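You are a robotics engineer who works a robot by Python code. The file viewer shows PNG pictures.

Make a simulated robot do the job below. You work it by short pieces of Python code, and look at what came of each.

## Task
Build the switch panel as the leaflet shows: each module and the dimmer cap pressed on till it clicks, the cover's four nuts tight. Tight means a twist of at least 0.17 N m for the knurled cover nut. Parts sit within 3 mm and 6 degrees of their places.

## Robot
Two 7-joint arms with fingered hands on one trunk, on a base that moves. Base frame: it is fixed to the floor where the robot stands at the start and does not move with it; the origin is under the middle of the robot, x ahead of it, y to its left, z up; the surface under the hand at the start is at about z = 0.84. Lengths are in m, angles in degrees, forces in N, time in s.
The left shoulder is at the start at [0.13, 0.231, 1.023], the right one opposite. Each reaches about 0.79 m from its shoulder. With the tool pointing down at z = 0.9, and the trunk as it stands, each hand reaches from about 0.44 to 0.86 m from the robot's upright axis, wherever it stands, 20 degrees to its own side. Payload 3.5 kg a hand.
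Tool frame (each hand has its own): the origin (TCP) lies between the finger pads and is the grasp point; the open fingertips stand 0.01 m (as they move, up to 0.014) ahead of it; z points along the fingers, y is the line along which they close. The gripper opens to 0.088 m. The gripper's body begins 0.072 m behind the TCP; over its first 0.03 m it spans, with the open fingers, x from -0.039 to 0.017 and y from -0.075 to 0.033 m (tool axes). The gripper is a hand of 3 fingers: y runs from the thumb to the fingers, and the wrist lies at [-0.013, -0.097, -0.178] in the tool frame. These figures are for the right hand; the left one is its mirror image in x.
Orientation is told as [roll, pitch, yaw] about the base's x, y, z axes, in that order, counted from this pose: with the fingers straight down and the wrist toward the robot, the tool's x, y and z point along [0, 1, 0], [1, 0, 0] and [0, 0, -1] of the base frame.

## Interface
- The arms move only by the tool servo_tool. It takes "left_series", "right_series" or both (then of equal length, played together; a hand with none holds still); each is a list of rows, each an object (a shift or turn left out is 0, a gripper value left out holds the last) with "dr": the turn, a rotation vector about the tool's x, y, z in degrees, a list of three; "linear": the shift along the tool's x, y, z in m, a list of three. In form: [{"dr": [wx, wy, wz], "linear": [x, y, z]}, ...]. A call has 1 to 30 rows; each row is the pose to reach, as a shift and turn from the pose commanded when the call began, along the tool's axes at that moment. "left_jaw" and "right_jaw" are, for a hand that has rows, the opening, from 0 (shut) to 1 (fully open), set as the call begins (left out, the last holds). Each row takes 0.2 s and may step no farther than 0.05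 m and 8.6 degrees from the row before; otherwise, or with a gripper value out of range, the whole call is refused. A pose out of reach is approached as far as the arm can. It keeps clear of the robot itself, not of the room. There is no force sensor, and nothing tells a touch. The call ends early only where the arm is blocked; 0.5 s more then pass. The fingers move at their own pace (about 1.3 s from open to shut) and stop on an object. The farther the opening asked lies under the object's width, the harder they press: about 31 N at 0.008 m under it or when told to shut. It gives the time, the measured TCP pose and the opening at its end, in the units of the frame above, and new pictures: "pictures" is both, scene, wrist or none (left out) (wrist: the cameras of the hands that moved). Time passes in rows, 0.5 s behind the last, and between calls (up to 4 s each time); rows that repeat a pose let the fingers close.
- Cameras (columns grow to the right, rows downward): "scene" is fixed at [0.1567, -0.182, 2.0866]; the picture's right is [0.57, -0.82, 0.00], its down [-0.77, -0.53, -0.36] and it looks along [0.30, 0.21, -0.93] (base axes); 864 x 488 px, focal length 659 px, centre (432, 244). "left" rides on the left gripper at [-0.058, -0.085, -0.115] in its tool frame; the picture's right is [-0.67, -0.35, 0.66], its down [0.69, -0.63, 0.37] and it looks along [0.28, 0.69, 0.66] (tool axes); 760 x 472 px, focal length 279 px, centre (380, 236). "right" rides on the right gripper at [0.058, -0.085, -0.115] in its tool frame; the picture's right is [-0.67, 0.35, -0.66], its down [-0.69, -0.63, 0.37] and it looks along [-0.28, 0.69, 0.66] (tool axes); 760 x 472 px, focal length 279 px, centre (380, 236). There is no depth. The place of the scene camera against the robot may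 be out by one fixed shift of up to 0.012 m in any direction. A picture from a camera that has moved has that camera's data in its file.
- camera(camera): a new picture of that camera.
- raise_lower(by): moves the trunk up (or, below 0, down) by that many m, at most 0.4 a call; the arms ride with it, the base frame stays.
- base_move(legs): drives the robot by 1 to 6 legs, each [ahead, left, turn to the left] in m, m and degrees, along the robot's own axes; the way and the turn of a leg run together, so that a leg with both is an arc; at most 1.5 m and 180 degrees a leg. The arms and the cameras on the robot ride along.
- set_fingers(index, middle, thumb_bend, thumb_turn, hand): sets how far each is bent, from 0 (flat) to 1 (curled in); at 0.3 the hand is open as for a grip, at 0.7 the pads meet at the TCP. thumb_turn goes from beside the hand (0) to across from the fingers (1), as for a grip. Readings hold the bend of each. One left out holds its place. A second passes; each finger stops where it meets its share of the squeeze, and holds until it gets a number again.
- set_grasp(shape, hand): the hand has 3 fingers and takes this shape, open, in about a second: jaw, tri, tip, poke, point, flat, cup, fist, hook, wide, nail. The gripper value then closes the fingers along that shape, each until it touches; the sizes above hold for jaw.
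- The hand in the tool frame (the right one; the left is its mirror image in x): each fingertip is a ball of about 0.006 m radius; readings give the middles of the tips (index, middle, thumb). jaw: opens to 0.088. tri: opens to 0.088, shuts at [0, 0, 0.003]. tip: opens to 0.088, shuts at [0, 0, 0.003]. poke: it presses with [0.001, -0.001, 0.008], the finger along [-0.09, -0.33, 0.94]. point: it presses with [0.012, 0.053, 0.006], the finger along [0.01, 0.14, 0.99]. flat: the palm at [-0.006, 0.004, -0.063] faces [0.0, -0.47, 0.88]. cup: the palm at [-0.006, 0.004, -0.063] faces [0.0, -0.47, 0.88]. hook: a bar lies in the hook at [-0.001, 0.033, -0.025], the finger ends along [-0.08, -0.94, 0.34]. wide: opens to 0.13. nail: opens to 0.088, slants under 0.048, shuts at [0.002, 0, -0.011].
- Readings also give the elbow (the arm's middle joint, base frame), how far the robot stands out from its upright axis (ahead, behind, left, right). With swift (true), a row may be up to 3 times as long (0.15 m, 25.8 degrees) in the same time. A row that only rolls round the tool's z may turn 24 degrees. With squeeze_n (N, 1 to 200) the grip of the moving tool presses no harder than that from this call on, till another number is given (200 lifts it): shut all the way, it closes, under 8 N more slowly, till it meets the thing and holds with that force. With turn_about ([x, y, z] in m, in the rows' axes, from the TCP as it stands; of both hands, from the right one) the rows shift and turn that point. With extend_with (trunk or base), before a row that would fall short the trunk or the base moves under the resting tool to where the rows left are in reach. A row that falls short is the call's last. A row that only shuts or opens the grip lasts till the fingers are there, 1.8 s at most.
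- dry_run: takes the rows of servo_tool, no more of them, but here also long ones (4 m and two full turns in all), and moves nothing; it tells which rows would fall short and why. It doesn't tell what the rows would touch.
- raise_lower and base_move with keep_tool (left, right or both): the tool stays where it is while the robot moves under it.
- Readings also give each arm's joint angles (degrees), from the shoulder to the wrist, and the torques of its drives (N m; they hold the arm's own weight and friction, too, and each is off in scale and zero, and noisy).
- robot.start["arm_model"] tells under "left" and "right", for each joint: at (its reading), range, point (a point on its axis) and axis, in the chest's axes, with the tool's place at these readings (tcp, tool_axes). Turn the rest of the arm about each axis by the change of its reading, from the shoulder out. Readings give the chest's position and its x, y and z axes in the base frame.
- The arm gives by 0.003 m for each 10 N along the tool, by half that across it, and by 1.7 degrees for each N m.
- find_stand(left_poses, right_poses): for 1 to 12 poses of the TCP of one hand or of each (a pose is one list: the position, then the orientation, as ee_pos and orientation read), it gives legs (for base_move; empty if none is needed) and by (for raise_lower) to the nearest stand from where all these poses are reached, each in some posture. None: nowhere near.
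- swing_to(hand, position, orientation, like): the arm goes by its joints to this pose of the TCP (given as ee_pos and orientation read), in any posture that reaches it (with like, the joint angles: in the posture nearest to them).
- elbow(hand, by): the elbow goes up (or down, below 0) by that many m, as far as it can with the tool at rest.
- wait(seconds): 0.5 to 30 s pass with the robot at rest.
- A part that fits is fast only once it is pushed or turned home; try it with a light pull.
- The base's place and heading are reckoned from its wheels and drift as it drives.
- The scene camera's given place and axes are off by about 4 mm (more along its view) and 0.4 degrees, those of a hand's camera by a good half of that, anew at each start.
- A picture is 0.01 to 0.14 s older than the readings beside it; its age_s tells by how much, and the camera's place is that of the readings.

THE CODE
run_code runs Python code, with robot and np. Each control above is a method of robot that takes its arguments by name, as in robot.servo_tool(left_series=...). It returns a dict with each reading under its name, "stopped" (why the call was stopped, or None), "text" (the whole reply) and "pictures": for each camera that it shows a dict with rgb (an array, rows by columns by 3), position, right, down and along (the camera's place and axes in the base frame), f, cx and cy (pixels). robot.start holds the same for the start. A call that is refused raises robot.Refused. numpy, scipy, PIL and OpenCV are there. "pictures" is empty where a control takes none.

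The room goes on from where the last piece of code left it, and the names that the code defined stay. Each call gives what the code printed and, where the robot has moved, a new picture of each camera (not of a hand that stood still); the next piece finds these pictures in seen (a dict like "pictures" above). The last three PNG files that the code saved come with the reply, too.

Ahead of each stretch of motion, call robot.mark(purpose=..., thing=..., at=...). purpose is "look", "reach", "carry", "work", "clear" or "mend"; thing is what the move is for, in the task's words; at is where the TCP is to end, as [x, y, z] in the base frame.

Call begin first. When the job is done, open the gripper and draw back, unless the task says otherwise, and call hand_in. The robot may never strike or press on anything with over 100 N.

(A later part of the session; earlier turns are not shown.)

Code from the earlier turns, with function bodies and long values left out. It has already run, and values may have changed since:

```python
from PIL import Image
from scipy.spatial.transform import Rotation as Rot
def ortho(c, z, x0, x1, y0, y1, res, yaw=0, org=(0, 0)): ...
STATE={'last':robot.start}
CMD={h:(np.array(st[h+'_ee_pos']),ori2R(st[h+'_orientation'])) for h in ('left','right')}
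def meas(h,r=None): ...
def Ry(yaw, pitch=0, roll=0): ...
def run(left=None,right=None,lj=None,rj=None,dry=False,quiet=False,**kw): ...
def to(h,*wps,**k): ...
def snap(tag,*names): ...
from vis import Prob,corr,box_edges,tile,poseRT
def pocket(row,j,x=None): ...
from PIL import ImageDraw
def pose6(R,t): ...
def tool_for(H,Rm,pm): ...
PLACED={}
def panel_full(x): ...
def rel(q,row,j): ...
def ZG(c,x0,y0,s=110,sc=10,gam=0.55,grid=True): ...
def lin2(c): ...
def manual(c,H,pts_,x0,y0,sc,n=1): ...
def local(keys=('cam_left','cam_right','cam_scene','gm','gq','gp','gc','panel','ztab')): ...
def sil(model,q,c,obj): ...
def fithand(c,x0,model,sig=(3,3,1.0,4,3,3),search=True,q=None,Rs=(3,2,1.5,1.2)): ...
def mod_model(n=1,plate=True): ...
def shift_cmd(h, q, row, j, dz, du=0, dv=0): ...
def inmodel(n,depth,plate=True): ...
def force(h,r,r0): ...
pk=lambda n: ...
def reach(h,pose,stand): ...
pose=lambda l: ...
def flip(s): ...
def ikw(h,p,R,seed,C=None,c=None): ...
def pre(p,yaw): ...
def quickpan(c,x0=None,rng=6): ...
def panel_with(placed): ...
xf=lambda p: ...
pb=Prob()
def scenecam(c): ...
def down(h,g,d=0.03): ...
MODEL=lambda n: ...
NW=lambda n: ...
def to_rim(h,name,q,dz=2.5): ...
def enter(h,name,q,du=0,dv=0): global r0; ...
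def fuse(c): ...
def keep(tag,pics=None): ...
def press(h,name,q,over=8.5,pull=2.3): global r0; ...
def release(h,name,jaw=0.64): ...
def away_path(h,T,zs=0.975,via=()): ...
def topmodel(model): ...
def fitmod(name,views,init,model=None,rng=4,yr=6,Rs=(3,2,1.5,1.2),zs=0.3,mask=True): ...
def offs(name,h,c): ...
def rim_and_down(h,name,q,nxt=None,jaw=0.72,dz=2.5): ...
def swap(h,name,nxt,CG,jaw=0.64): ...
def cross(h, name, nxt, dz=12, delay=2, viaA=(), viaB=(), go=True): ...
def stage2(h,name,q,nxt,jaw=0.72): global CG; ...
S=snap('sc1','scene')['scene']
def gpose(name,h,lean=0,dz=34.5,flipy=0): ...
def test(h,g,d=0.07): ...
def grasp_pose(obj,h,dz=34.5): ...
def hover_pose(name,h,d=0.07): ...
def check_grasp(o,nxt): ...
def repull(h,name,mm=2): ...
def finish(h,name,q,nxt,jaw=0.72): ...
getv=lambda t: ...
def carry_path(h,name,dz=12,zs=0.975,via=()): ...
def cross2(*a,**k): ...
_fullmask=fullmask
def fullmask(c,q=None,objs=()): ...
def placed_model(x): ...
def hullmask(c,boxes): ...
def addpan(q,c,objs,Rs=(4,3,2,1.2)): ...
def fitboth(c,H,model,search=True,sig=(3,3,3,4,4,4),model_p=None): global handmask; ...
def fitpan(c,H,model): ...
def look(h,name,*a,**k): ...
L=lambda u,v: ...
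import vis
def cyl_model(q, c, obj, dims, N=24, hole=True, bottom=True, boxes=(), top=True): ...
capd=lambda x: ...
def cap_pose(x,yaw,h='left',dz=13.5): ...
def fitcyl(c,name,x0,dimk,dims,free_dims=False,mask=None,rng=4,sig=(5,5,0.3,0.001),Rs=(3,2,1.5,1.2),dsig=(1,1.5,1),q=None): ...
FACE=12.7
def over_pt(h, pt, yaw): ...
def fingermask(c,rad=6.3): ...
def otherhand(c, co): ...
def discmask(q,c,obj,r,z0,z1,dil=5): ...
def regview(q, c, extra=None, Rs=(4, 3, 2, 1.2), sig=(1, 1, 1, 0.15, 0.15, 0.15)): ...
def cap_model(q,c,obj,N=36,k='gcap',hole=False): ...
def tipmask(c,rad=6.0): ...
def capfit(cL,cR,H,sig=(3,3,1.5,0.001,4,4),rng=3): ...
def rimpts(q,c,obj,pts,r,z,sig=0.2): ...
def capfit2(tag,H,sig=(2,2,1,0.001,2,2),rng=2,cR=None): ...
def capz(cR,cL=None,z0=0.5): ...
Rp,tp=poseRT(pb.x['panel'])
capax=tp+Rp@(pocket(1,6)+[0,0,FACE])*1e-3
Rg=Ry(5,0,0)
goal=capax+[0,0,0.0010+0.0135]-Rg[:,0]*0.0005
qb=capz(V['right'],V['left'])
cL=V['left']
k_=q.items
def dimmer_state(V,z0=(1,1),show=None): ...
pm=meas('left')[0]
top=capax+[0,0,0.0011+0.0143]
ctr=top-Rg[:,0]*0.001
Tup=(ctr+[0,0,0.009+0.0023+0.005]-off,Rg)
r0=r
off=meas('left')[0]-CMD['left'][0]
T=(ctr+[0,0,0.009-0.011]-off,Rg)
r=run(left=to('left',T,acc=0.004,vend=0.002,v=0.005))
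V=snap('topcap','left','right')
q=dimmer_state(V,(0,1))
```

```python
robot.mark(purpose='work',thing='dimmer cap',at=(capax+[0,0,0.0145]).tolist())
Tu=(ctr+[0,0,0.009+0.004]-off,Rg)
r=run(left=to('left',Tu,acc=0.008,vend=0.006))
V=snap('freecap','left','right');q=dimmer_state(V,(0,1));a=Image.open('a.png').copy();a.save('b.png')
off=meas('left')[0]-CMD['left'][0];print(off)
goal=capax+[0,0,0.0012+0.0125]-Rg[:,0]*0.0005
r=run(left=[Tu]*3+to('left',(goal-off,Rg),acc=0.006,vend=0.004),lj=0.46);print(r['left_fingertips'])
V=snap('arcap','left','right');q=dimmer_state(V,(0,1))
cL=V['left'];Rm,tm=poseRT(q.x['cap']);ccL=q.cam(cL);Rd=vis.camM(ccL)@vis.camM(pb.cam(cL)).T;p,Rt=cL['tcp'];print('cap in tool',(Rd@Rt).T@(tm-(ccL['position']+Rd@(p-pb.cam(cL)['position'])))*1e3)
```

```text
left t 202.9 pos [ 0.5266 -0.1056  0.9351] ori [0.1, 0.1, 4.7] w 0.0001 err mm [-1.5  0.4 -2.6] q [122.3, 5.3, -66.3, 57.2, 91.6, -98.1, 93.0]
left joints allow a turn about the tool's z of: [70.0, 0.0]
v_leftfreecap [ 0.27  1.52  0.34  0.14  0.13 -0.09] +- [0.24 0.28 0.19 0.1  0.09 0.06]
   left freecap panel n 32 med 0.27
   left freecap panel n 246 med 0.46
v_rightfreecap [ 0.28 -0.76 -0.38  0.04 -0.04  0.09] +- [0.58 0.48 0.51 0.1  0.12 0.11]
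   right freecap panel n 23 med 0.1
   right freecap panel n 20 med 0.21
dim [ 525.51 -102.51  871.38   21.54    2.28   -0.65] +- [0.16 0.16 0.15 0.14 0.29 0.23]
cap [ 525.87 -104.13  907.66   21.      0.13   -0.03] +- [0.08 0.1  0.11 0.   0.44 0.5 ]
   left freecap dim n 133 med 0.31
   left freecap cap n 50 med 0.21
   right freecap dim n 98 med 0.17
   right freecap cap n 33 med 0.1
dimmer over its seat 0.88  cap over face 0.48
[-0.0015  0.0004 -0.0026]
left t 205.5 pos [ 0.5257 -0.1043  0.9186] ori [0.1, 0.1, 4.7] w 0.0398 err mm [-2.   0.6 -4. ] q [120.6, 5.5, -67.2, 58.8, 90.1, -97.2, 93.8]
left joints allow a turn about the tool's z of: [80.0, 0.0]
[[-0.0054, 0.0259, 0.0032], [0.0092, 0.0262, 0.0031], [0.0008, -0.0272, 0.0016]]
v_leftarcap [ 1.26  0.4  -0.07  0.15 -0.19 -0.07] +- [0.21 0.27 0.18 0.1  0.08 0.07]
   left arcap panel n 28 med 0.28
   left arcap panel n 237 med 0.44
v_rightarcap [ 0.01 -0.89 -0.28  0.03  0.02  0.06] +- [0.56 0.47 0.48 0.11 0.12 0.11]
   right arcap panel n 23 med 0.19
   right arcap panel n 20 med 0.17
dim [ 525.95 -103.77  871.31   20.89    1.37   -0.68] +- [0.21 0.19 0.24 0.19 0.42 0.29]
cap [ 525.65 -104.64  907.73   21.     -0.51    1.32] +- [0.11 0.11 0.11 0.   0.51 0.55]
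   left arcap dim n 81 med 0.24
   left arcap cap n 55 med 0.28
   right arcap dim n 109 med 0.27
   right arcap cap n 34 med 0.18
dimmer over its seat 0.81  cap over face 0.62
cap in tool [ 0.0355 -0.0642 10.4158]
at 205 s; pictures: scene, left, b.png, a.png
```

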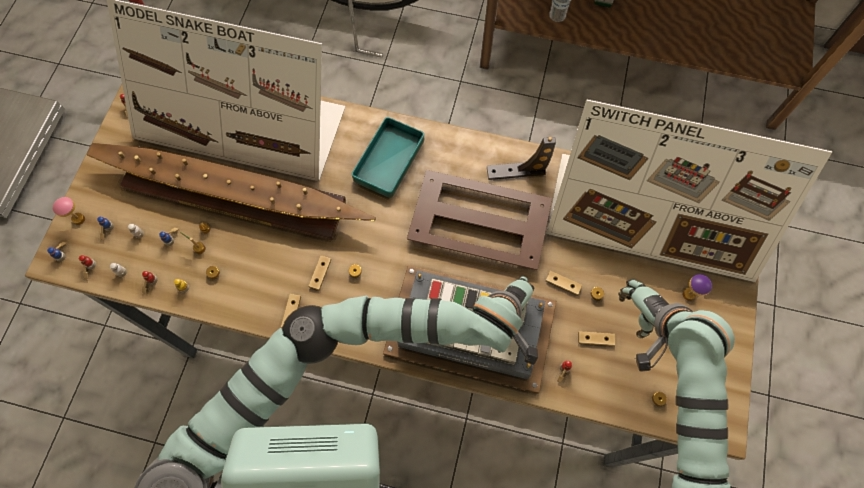

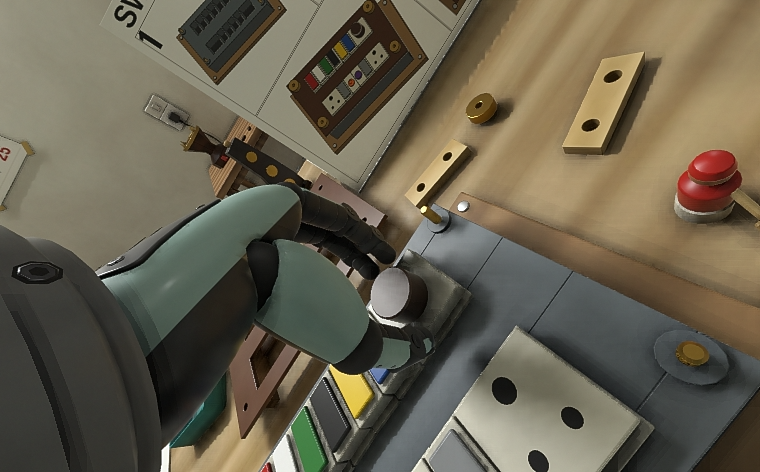

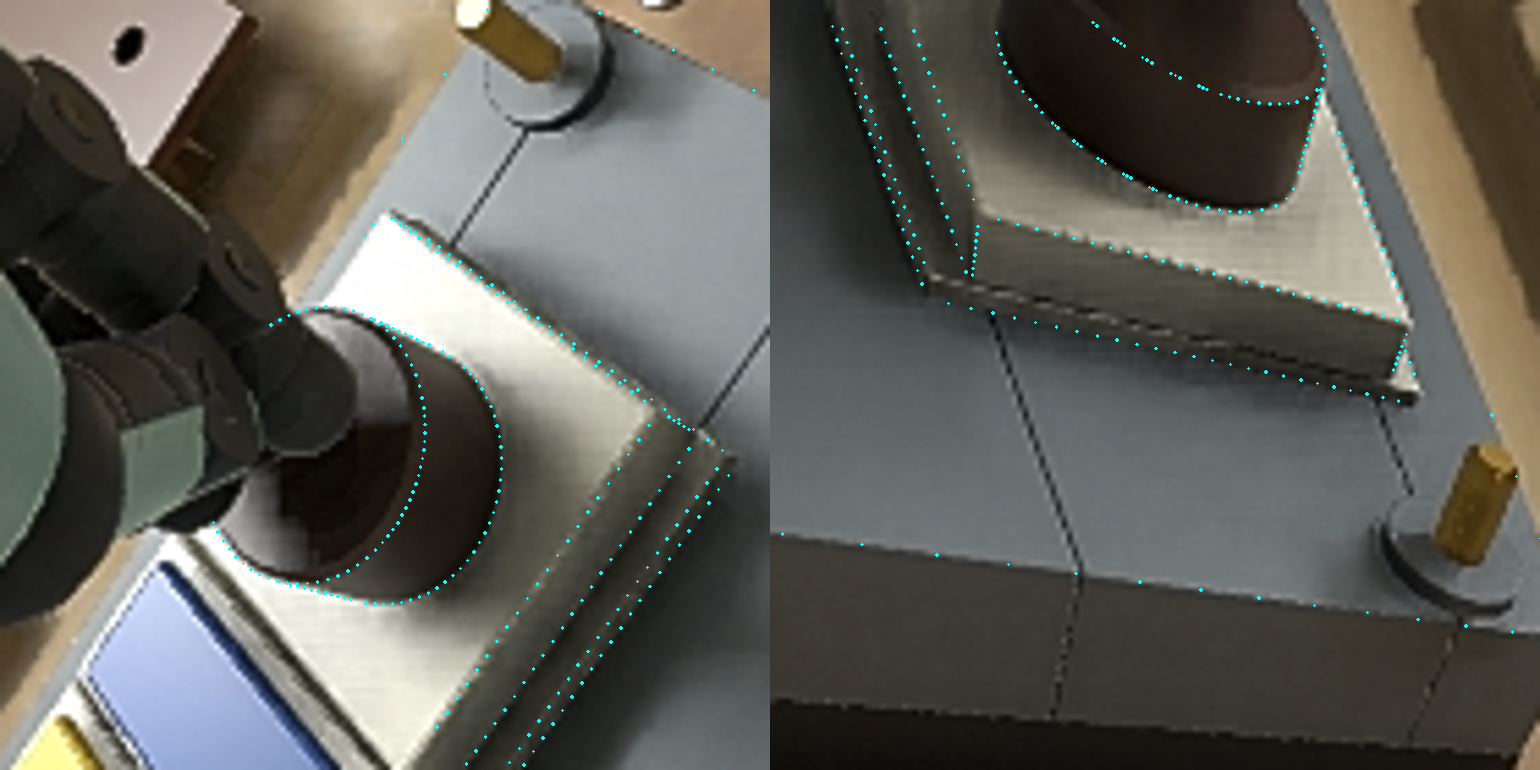

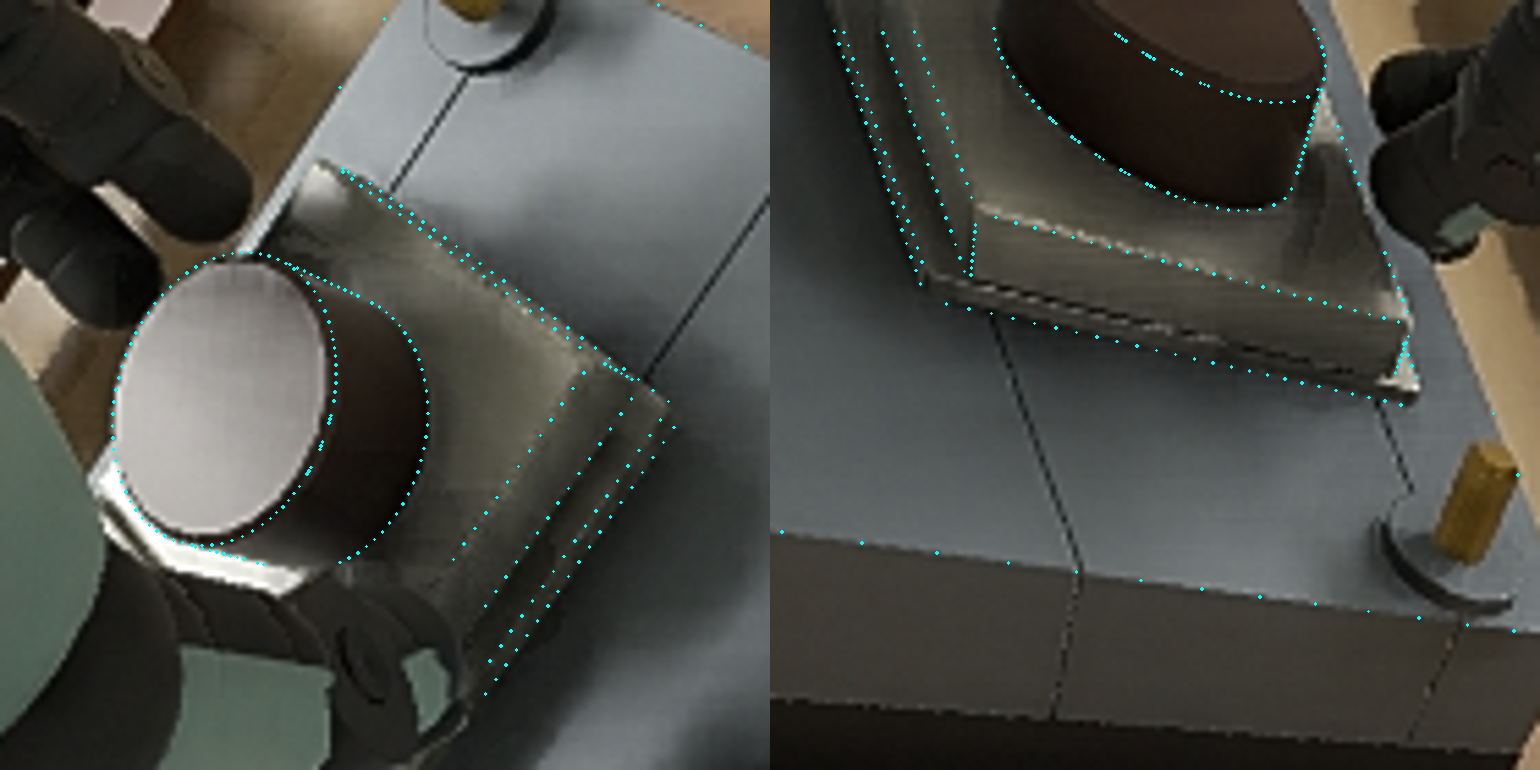

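```python
r=run(left=[CMD['left']],lj=0,squeeze_n=12);r0=r;print(r['left_fingertips'])
T=(CMD['left'][0]+[0,0,0.004],CMD['left'][1])
r=run(left=to('left',T,acc=0.002,vend=0.002));print(r['left_fingertips']);F=force('left',r,r0)
V=snap('pucap2','left','right');q=dimmer_state(V,(0,1))
```

```text
left t 206.8 pos [ 0.5258 -0.1039  0.9185] ori [0.1, 0.2, 4.7] w 0.0212 err mm [-1.9  1.  -4.1] q [120.6, 5.6, -67.2, 58.9, 90.1, -97.2, 93.8]
left joints allow a turn about the tool's z of: [80.0, 0.0]
[[-0.0045, 0.0165, 0.0042], [0.0105, 0.0158, 0.0029], [0.0001, -0.0173, 0.0025]]
left t 207.9 pos [ 0.5254 -0.1052  0.9231] ori [0.1, 0.0, 4.7] w 0.0193 err mm [-2.3 -0.3 -3.5] q [121.0, 5.7, -66.9, 58.9, 90.5, -97.6, 93.9]
left joints allow a turn about the tool's z of: [70.0, 0.0]
[[-0.0062, 0.0157, 0.0045], [0.0088, 0.015, 0.0035], [0.0001, -0.0173, 0.0025]]
force by hand N [-0.3 -1.5 -0.9] dtau [-0.31 -1.58  0.2   0.39  0.17  0.15 -0.05]
v_leftpucap2 [ 0.37  1.   -0.4   0.11 -0.11  0.06] +- [0.23 0.29 0.2  0.1  0.09 0.07]
   left pucap2 panel n 30 med 0.15
   left pucap2 panel n 221 med 0.42
v_rightpucap2 [ 0.42 -0.29 -0.45  0.02  0.    0.07] +- [0.56 0.47 0.48 0.1  0.12 0.11]
   right pucap2 panel n 23 med 0.16
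   right pucap2 panel n 24 med 0.21
dim [ 526.17 -103.22  871.2    21.07    1.39   -1.3 ] +- [0.19 0.21 0.19 0.2  0.37 0.26]
cap [ 525.96 -103.85  906.63   21.      0.6    -0.1 ] +- [0.24 0.22 0.57 0.   0.91 1.43]
   left pucap2 dim n 116 med 0.34
   left pucap2 cap n 12 med 0.13
   right pucap2 dim n 101 med 0.18
   right pucap2 cap n 11 med 0.64
dimmer over its seat 0.70  cap over face -0.37
at 208 s; pictures: scene, left, a.png
```

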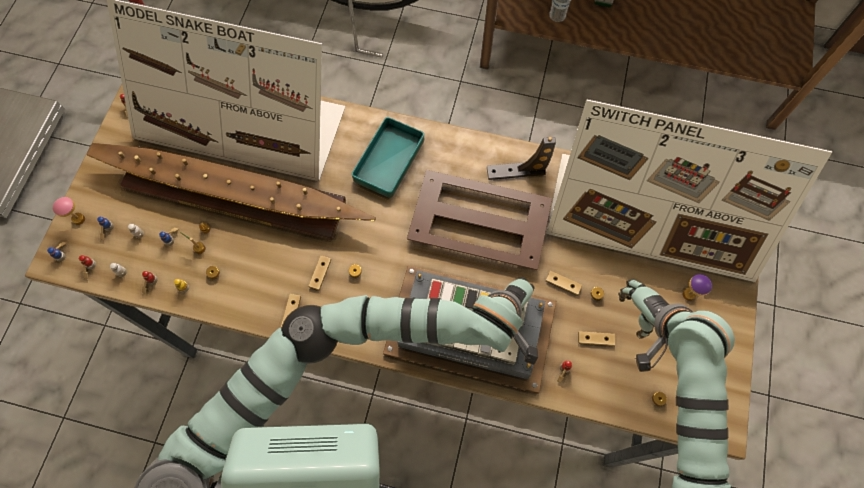

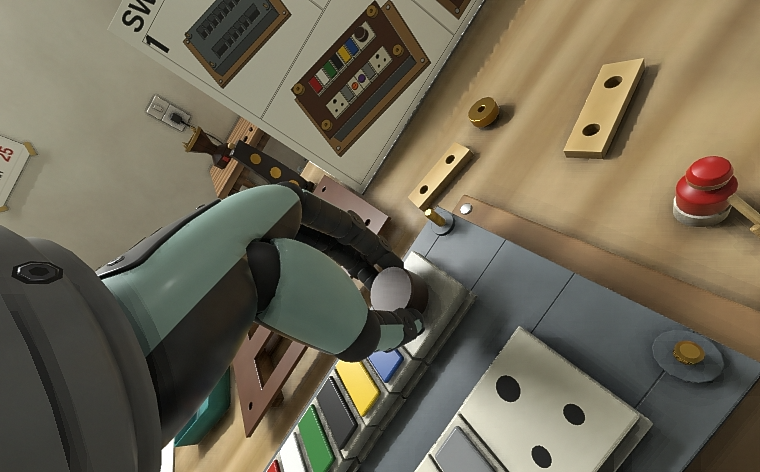

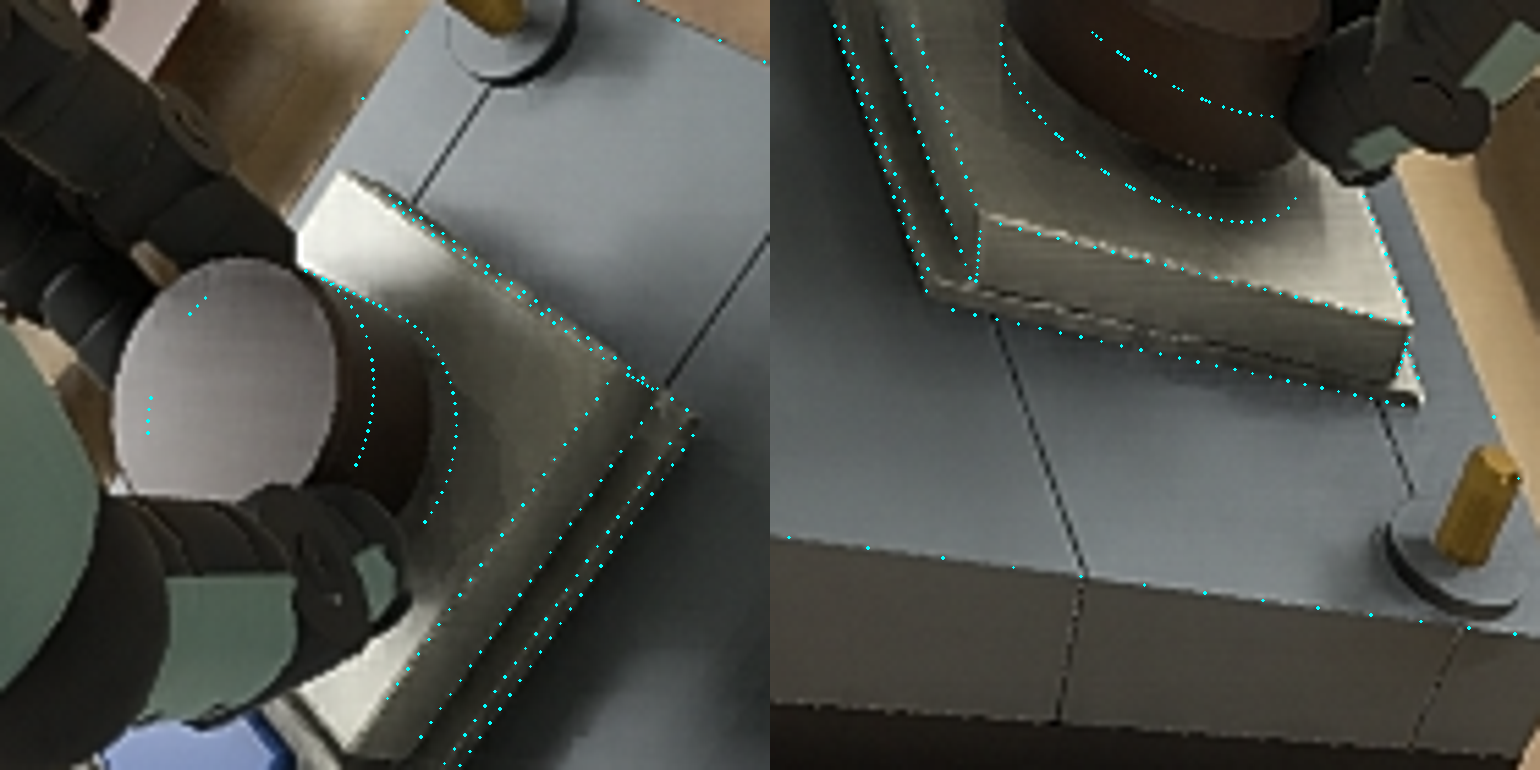

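```python
robot.mark(purpose='mend',thing='dimmer cap',at=(meas('left')[0]+[0,0,0.012]).tolist())
T=(CMD['left'][0]+[0,0,0.013],CMD['left'][1])
r=run(left=to('left',T,acc=0.005,vend=0.004),lj=0,squeeze_n=22);print(r['left_fingertips'])
Hc=(Ry(5,0,0).T@Rot.from_euler('z',21,degrees=True).as_matrix(),np.array([0.0003,-0.0005,0.0104]))
q,d,H2=capfit2('clearcap',Hc)
```

```text
left t 208.8 pos [ 0.5255 -0.104   0.9349] ori [0.1, 0.2, 4.7] w 0.0174 err mm [-2.2  0.9 -4.7] q [122.2, 5.6, -66.0, 57.7, 91.7, -98.6, 93.1]
left joints allow a turn about the tool's z of: [70.0, 0.0]
[[-0.0075, 0.0159, 0.0038], [0.0106, 0.0137, 0.0029], [0.0003, -0.016, 0.002]]
v_leftclearcap [ 0.03  0.58 -0.23  0.17  0.13 -0.12] +- [0.23 0.28 0.16 0.1  0.08 0.05]
   left clearcap panel n 32 med 0.23
   left clearcap panel n 344 med 0.48
v_rightclearcap [ 0.03 -0.32 -0.15 -0.01  0.01  0.06] +- [0.52 0.43 0.43 0.1  0.12 0.11]
   right clearcap panel n 24 med 0.13
   right clearcap panel n 93 med 0.35
cap [ 525.38 -105.33  925.75   20.78   -1.17    1.09] +- [0.52 0.3  0.71 0.   0.71 0.68]
   left clearcap cap n 27 med 0.17
cap [ 525.82 -105.01  924.85   20.78   -1.09    1.54] +- [0.23 0.12 0.18 0.   0.75 0.72]
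   left clearcap cap n 27 med 0.18
   right clearcap cap n 9 med 0.28
cap vs face u,v,z [-0.69 -0.85 18.55] tilt [1.5 1.1]
H [-0.6  0.1  9.9] tips [[13.1, -11.1, 6.2], [16.0, 6.8, 7.5], [-15.4, 5.2, 7.7]]
at 209 s; pictures: scene, left, a.png
```

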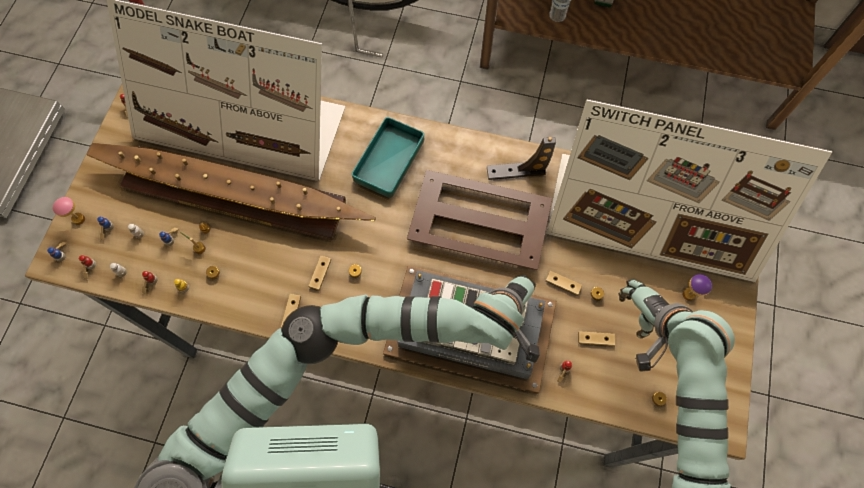

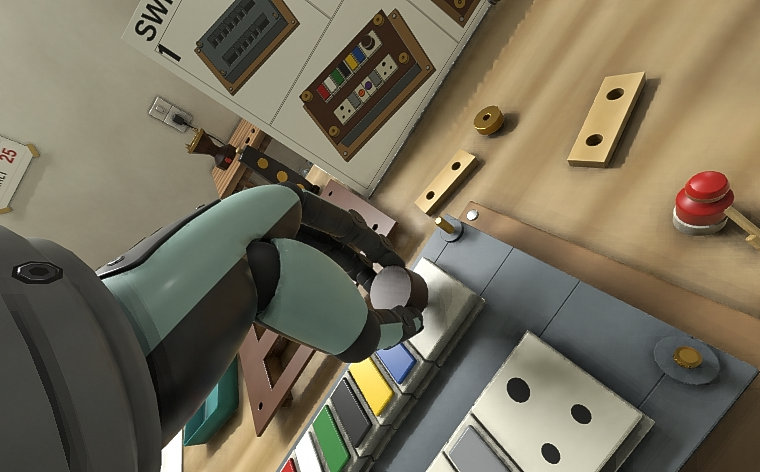

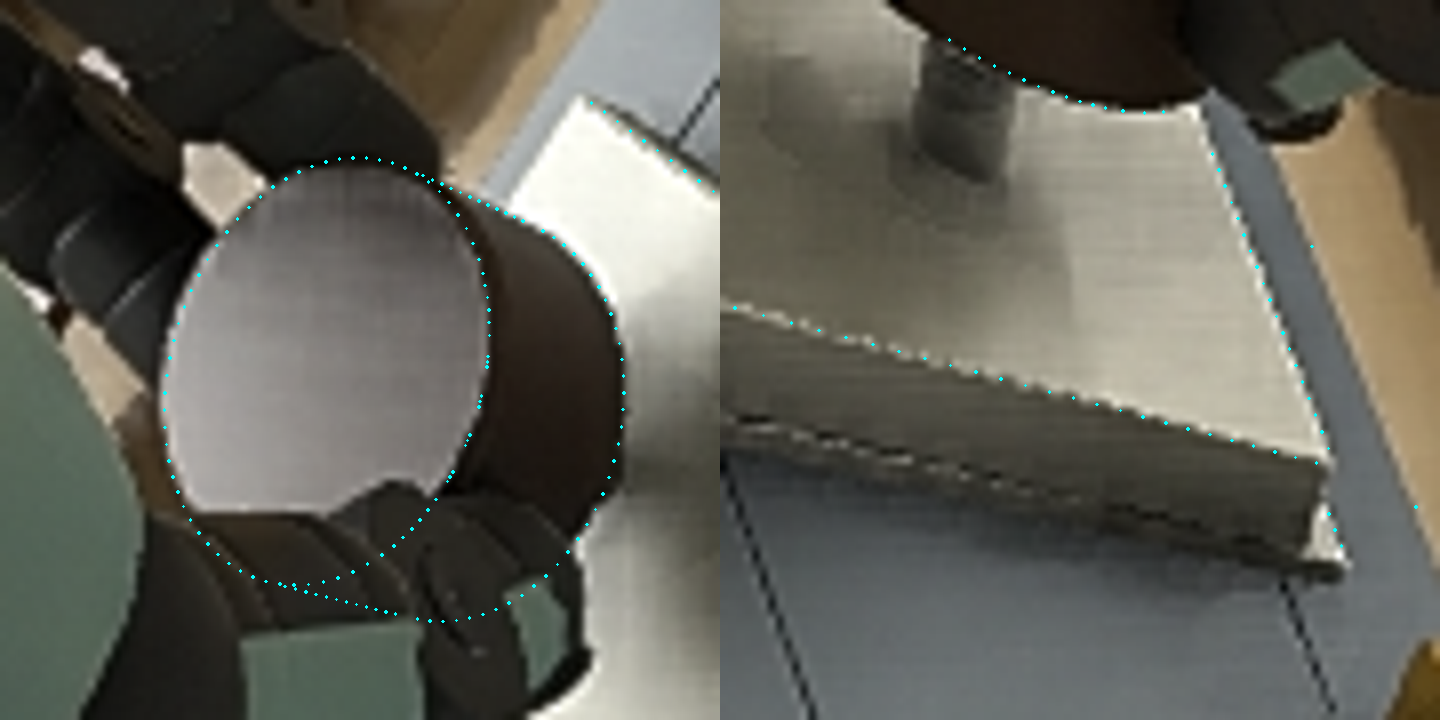

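```python
r0=STATE['last']
T1=(CMD['left'][0]+Rp@np.array([0.6,0.7,-6.0])*1e-3,CMD['left'][1]);T=(T1[0]-[0,0,0.007],T1[1])
robot.mark(purpose='carry',thing='dimmer cap',at=(meas('left')[0]-[0,0,0.0175]).tolist())
r=run(left=to('left',T1,T,acc=0.004,vend=0.003,v=0.005,blend=0.002));print(r['left_fingertips']);F=force('left',r,r0)
q,d,H2=capfit2('incap2',H2)
if F[2]>-4 and d[2]<8:
    r0=r;Tin=CMD['left'];zin=d[2]
    robot.mark(purpose='work',thing='dimmer cap',at=(meas('left')[0]-[0,0,0.0045]).tolist())
    T=(Tin[0]-[0,0,(zin-1.2+7)*1e-3],Tin[1])
    r=run(left=to('left',T,acc=0.004,vend=0.002,v=0.005));print(r['left_fingertips']);F=force('left',r,r0)
    V=snap('prcap2','left','right');q=dimmer_state(V,(0,1))
```

```text
left t 210.1 pos [ 0.5257 -0.1039  0.9224] ori [0.1, 0.2, 4.7] w 0.0169 err mm [-2.3  0.1 -4.2] q [120.8, 5.7, -66.7, 58.8, 90.3, -97.6, 93.6]
left joints allow a turn about the tool's z of: [70.0, 0.0]
[[-0.0075, 0.0159, 0.0038], [0.0106, 0.0137, 0.0029], [0.0003, -0.016, 0.002]]
force by hand N [ 1.   0.4 -0.9] dtau [-0.66  0.49 -0.25 -0.1  -0.09 -0.02 -0.02]
v_leftincap2 [-0.37  0.47 -0.34  0.15 -0.08 -0.1 ] +- [0.26 0.25 0.14 0.09 0.09 0.06]
   left incap2 panel n 30 med 0.32
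   left incap2 panel n 354 med 0.4
v_rightincap2 [ 0.23 -0.13 -0.36  0.    0.    0.09] +- [0.53 0.43 0.43 0.1  0.12 0.11]
   right incap2 panel n 24 med 0.09
   right incap2 panel n 81 med 0.36
cap [ 525.07 -104.56  913.48   20.79   -1.1     1.87] +- [0.55 0.33 0.75 0.   0.82 0.71]
   left incap2 cap n 24 med 0.14
cap [ 525.71 -104.2   912.25   20.79   -1.58    2.19] +- [0.25 0.18 0.22 0.   0.81 0.78]
   left incap2 cap n 23 med 0.14
   right incap2 cap n 13 med 0.45
cap vs face u,v,z [-0.49 -0.06  5.95] tilt [2.2 1.6]
H [-0.7  0.4 10.8] tips [[12.8, -11.1, 7.2], [15.6, 6.9, 8.7], [-15.8, 5.2, 8.4]]
left t 211.4 pos [ 0.5254 -0.1029  0.914 ] ori [0.0, 0.1, 4.9] w 0.0167 err mm [-2.6  1.1 -0.9] q [121.3, 6.0, -69.1, 59.1, 90.8, -95.6, 94.0]
left joints allow a turn about the tool's z of: [80.0, 0.0]
[[-0.0055, 0.0164, 0.0025], [0.0106, 0.0137, 0.0029], [-0.0005, -0.0162, 0.0018]]
force by hand N [  1.5  -2.2 -17.2] dtau [-7.75 -4.91 -4.39  0.75  1.16  0.11 -0.06]
v_leftprcap2 [ 1.04  0.36  0.13  0.16 -0.27 -0.02] +- [0.2  0.26 0.17 0.1  0.08 0.07]
   left prcap2 panel n 29 med 0.2
   left prcap2 panel n 251 med 0.43
v_rightprcap2 [ 0.24 -1.22 -0.03  0.02 -0.02  0.14] +- [0.56 0.47 0.47 0.1  0.12 0.11]
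   right prcap2 panel n 23 med 0.14
   right prcap2 panel n 23 med 0.17
dim [ 526.41 -103.76  871.11   20.79    0.89   -1.25] +- [0.18 0.19 0.19 0.2  0.37 0.25]
cap [ 525.8  -104.56  907.68   21.     -0.43    0.8 ] +- [0.19 0.15 0.17 0.   0.75 0.87]
   left prcap2 dim n 110 med 0.26
   left prcap2 cap n 23 med 0.19
   right prcap2 dim n 106 med 0.26
   right prcap2 cap n 17 med 0.1
dimmer over its seat 0.61  cap over face 0.77
at 211 s; pictures: scene, left, a.png
```

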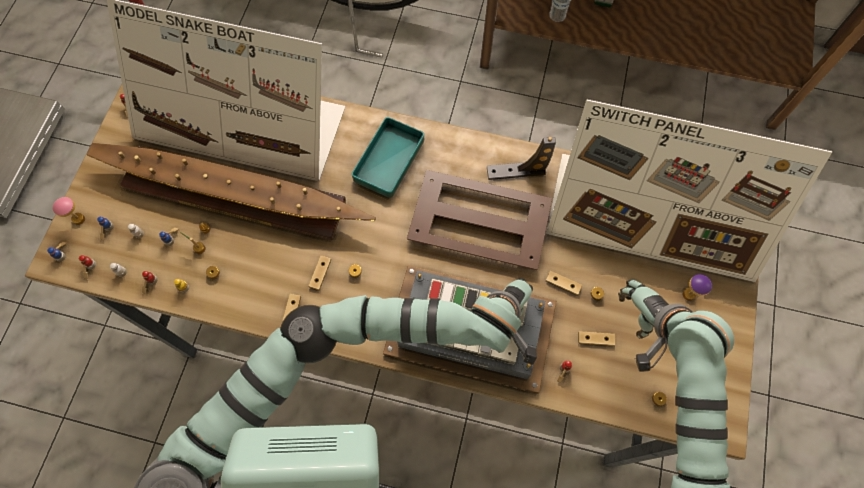

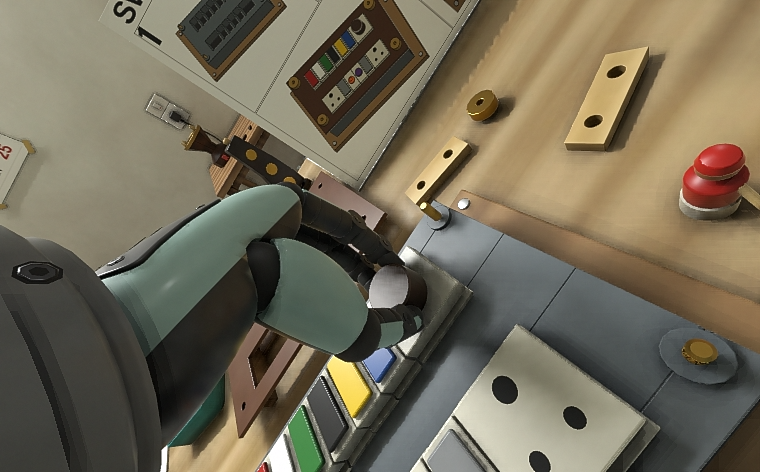

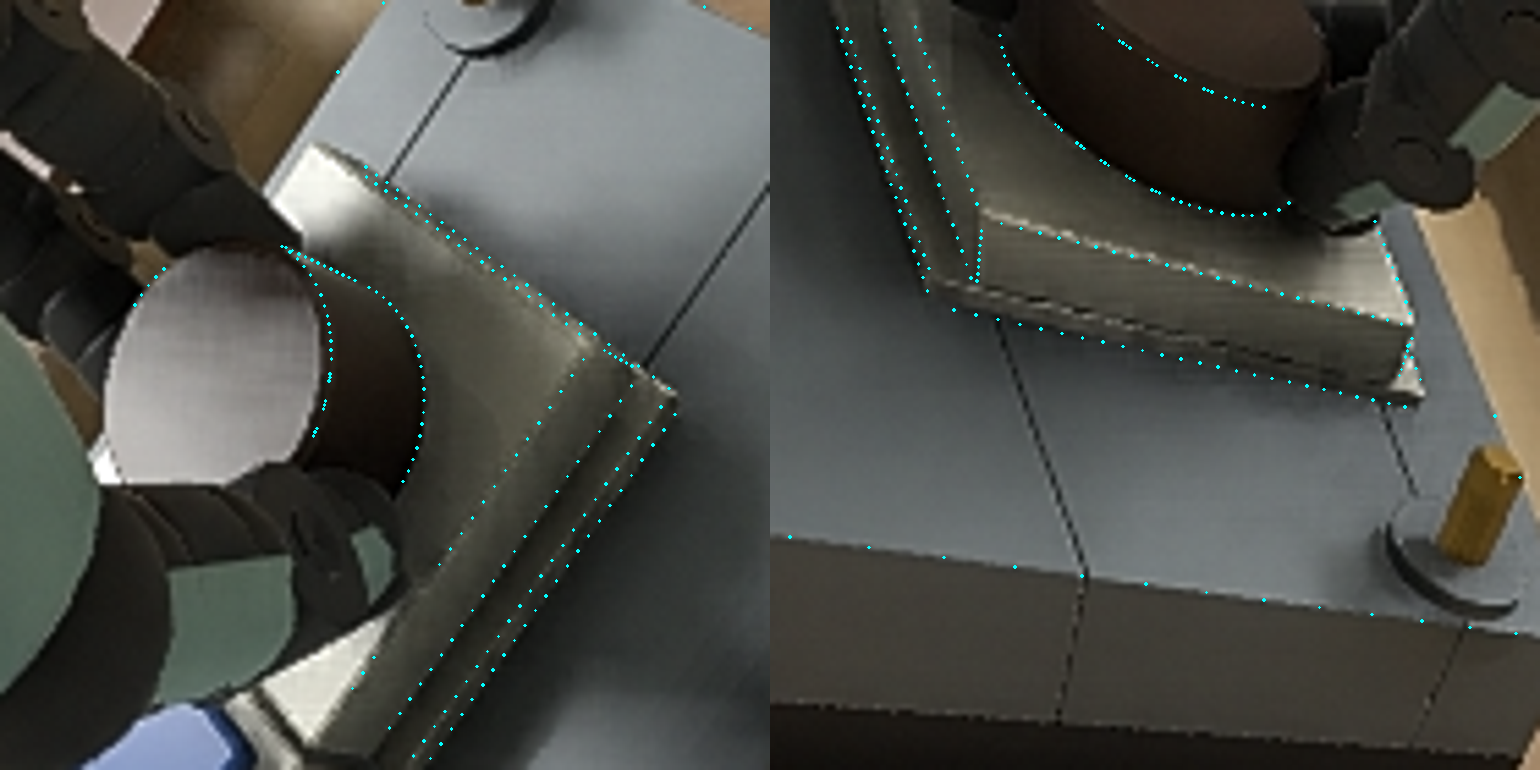

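```python
T=(CMD['left'][0]+[0,0,0.0085],CMD['left'][1])
r=run(left=to('left',T,acc=0.004,vend=0.0015,v=0.004));print(r['left_fingertips']);F=force('left',r,r0)
V=snap('pucap3','left','right');q=dimmer_state(V,(0,1))
```

```text
left t 212.3 pos [ 0.5263 -0.1034  0.9159] ori [0.3, 0.2, 4.8] w 0.0165 err mm [-1.7  0.6 -7.5] q [121.6, 6.3, -68.8, 59.5, 91.5, -96.3, 94.3]
left joints allow a turn about the tool's z of: [80.0, 0.0]
[[-0.0067, 0.0147, 0.0026], [0.0106, 0.0137, 0.0029], [0.0, -0.0161, 0.0019]]
force by hand N [-2.8 -0.5  6.6] dtau [ 3.31  0.41  1.84  0.43 -0.02  0.13  0.07]
v_leftpucap3 [ 0.92  0.31 -0.21  0.14 -0.22 -0.02] +- [0.2  0.25 0.16 0.09 0.08 0.06]
   left pucap3 panel n 29 med 0.15
   left pucap3 panel n 257 med 0.48
v_rightpucap3 [ 0.02 -0.21 -0.5   0.03 -0.    0.03] +- [0.56 0.47 0.48 0.11 0.12 0.11]
   right pucap3 panel n 23 med 0.11
   right pucap3 panel n 20 med 0.21
dim [ 526.02 -103.48  871.34   21.07    1.4    -0.97] +- [0.19 0.19 0.18 0.21 0.36 0.26]
cap [ 525.91 -104.3   907.51   21.     -0.71   -0.23] +- [0.18 0.15 0.22 0.   0.79 0.96]
   left pucap3 dim n 115 med 0.19
   left pucap3 cap n 21 med 0.15
   right pucap3 dim n 100 med 0.24
   right pucap3 cap n 15 med 0.14
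dimmer over its seat 0.84  cap over face 0.37
at 212 s; pictures: scene, a.png
```

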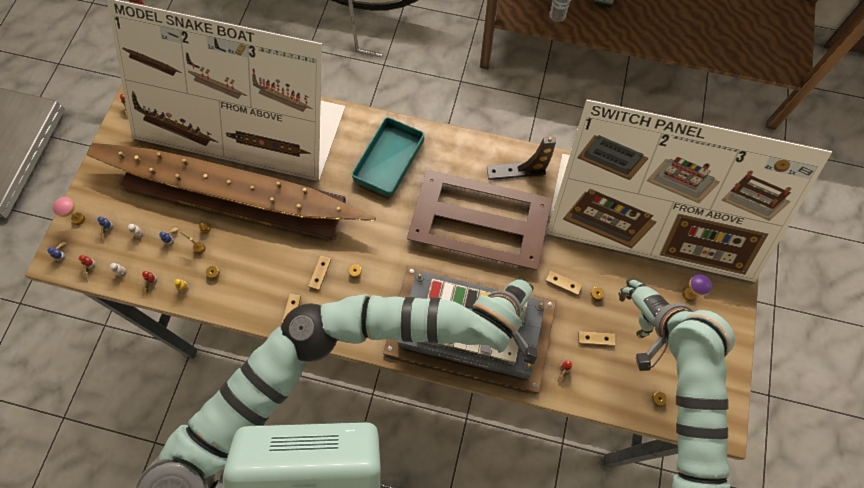

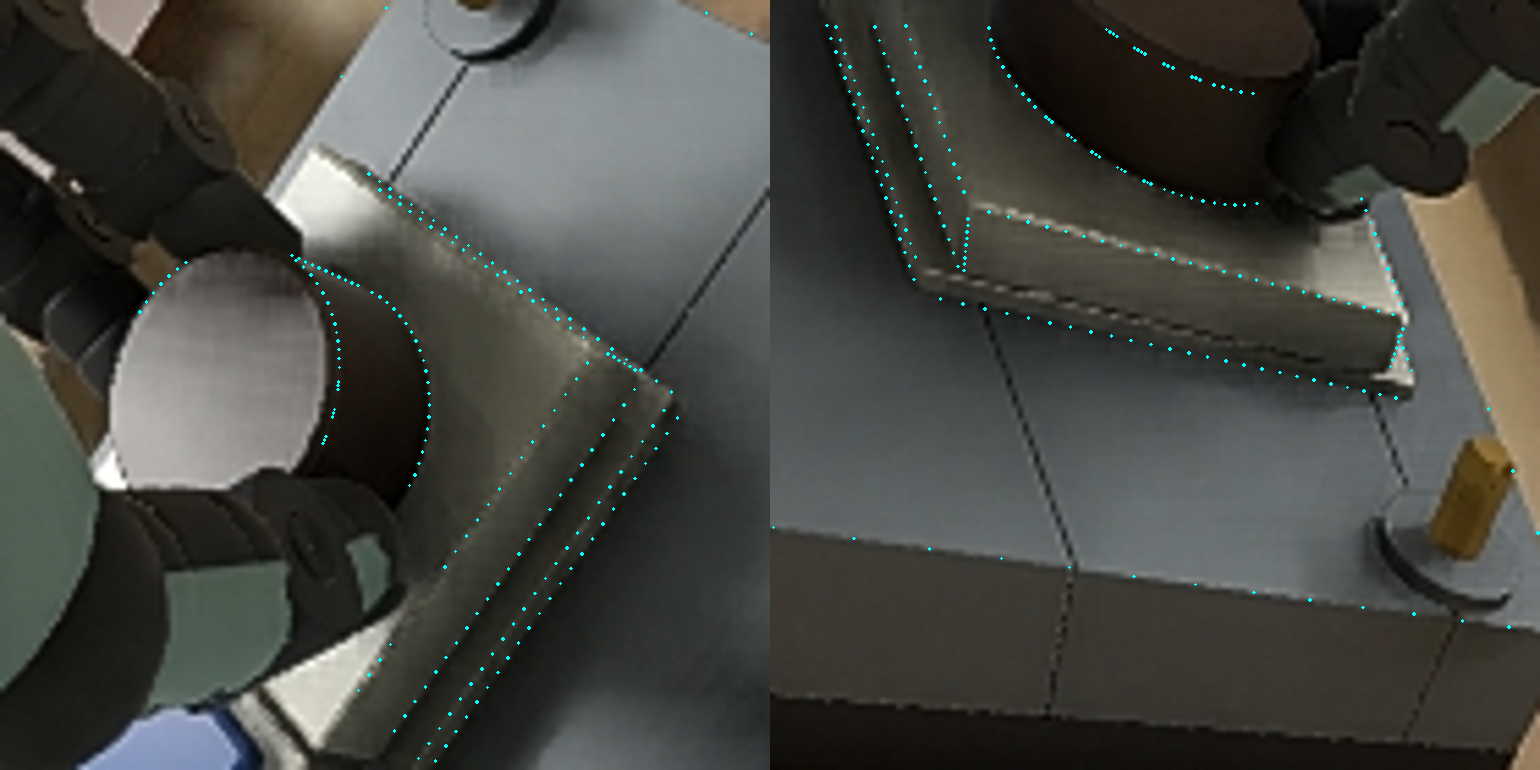

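```python
robot.mark(purpose='clear',thing='dimmer cap',at=(meas('left')[0]+[0,0,0.05]).tolist())
T=(CMD['left'][0]-[0,0,0.0015],CMD['left'][1])
r=run(left=[T],lj=0.55)
V=snap('relcap','left','right');q=dimmer_state(V,(0,1))
# map around the cover, in panel axes (u up, v left)
def omap(c,z,u0,u1,v0,v1,res,step=0.02):
    im=Image.fromarray(ortho(c,z,u0,u1,v0,v1,res,yaw=21.0,org=pb.x['panel'][:2]*1e-3));d=ImageDraw.Draw(im)
    for x in np.arange(np.ceil(u0/step)*step,u1,step): d.line([0,(u1-x)/res,12,(u1-x)/res],fill=(255,255,0));d.text((14,(u1-x)/res-5),'%d'%round(x*1e3),fill=(255,255,0))
    for y in np.arange(np.ceil(v0/step)*step,v1,step): d.line([(v1-y)/res,0,(v1-y)/res,12],fill=(255,255,0));d.text(((v1-y)/res-8,14),'%d'%round(y*1e3),fill=(255,255,0))
    return im
omap(S,0.8666,-0.12,0.42,-0.3,0.34,0.0005).save('b.png')
Rp,tp=poseRT(pb.x['panel']);W2P=lambda p:(np.asarray(p)-tp)@Rp*1e3;P2W=lambda p:tp+np.asarray(p)*1e-3@Rp.T
print('cover in panel axes',W2P(pb.x['cover'][:3]*1e-3),pb.x['cover'])
```

```text
left t 213.0 pos [ 0.5252 -0.1044  0.9175] ori [0.3, 0.1, 4.8] w 0.0208 err mm [-2.8 -0.4 -4.4] q [121.6, 6.2, -68.8, 59.4, 91.4, -96.2, 94.2]
left joints allow a turn about the tool's z of: [80.0, 0.0]
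v_leftrelcap [-0.34  1.14 -0.14  0.17 -0.07 -0.03] +- [0.24 0.24 0.15 0.09 0.09 0.06]
   left relcap panel n 30 med 0.27
   left relcap panel n 268 med 0.33
v_rightrelcap [ 0.   -0.26  0.07 -0.02  0.01  0.04] +- [0.54 0.46 0.47 0.11 0.12 0.11]
   right relcap panel n 22 med 0.15
   right relcap panel n 20 med 0.1
dim [ 525.8  -103.1   871.74   21.23    2.3    -1.11] +- [0.2  0.19 0.2  0.19 0.38 0.28]
cap [ 525.8  -103.81  907.61   21.      1.63   -0.14] +- [0.16 0.13 0.17 0.   0.78 0.82]
   left relcap dim n 106 med 0.29
   left relcap cap n 24 med 0.11
   right relcap dim n 99 med 0.19
   right relcap cap n 15 med 0.06
dimmer over its seat 1.24  cap over face 0.07
cover in panel axes [219.8642  33.0802 -26.9659] [660.406   56.7753 866.6341  21.1114]
at 213 s; pictures: scene, left, a.png, b.png
```

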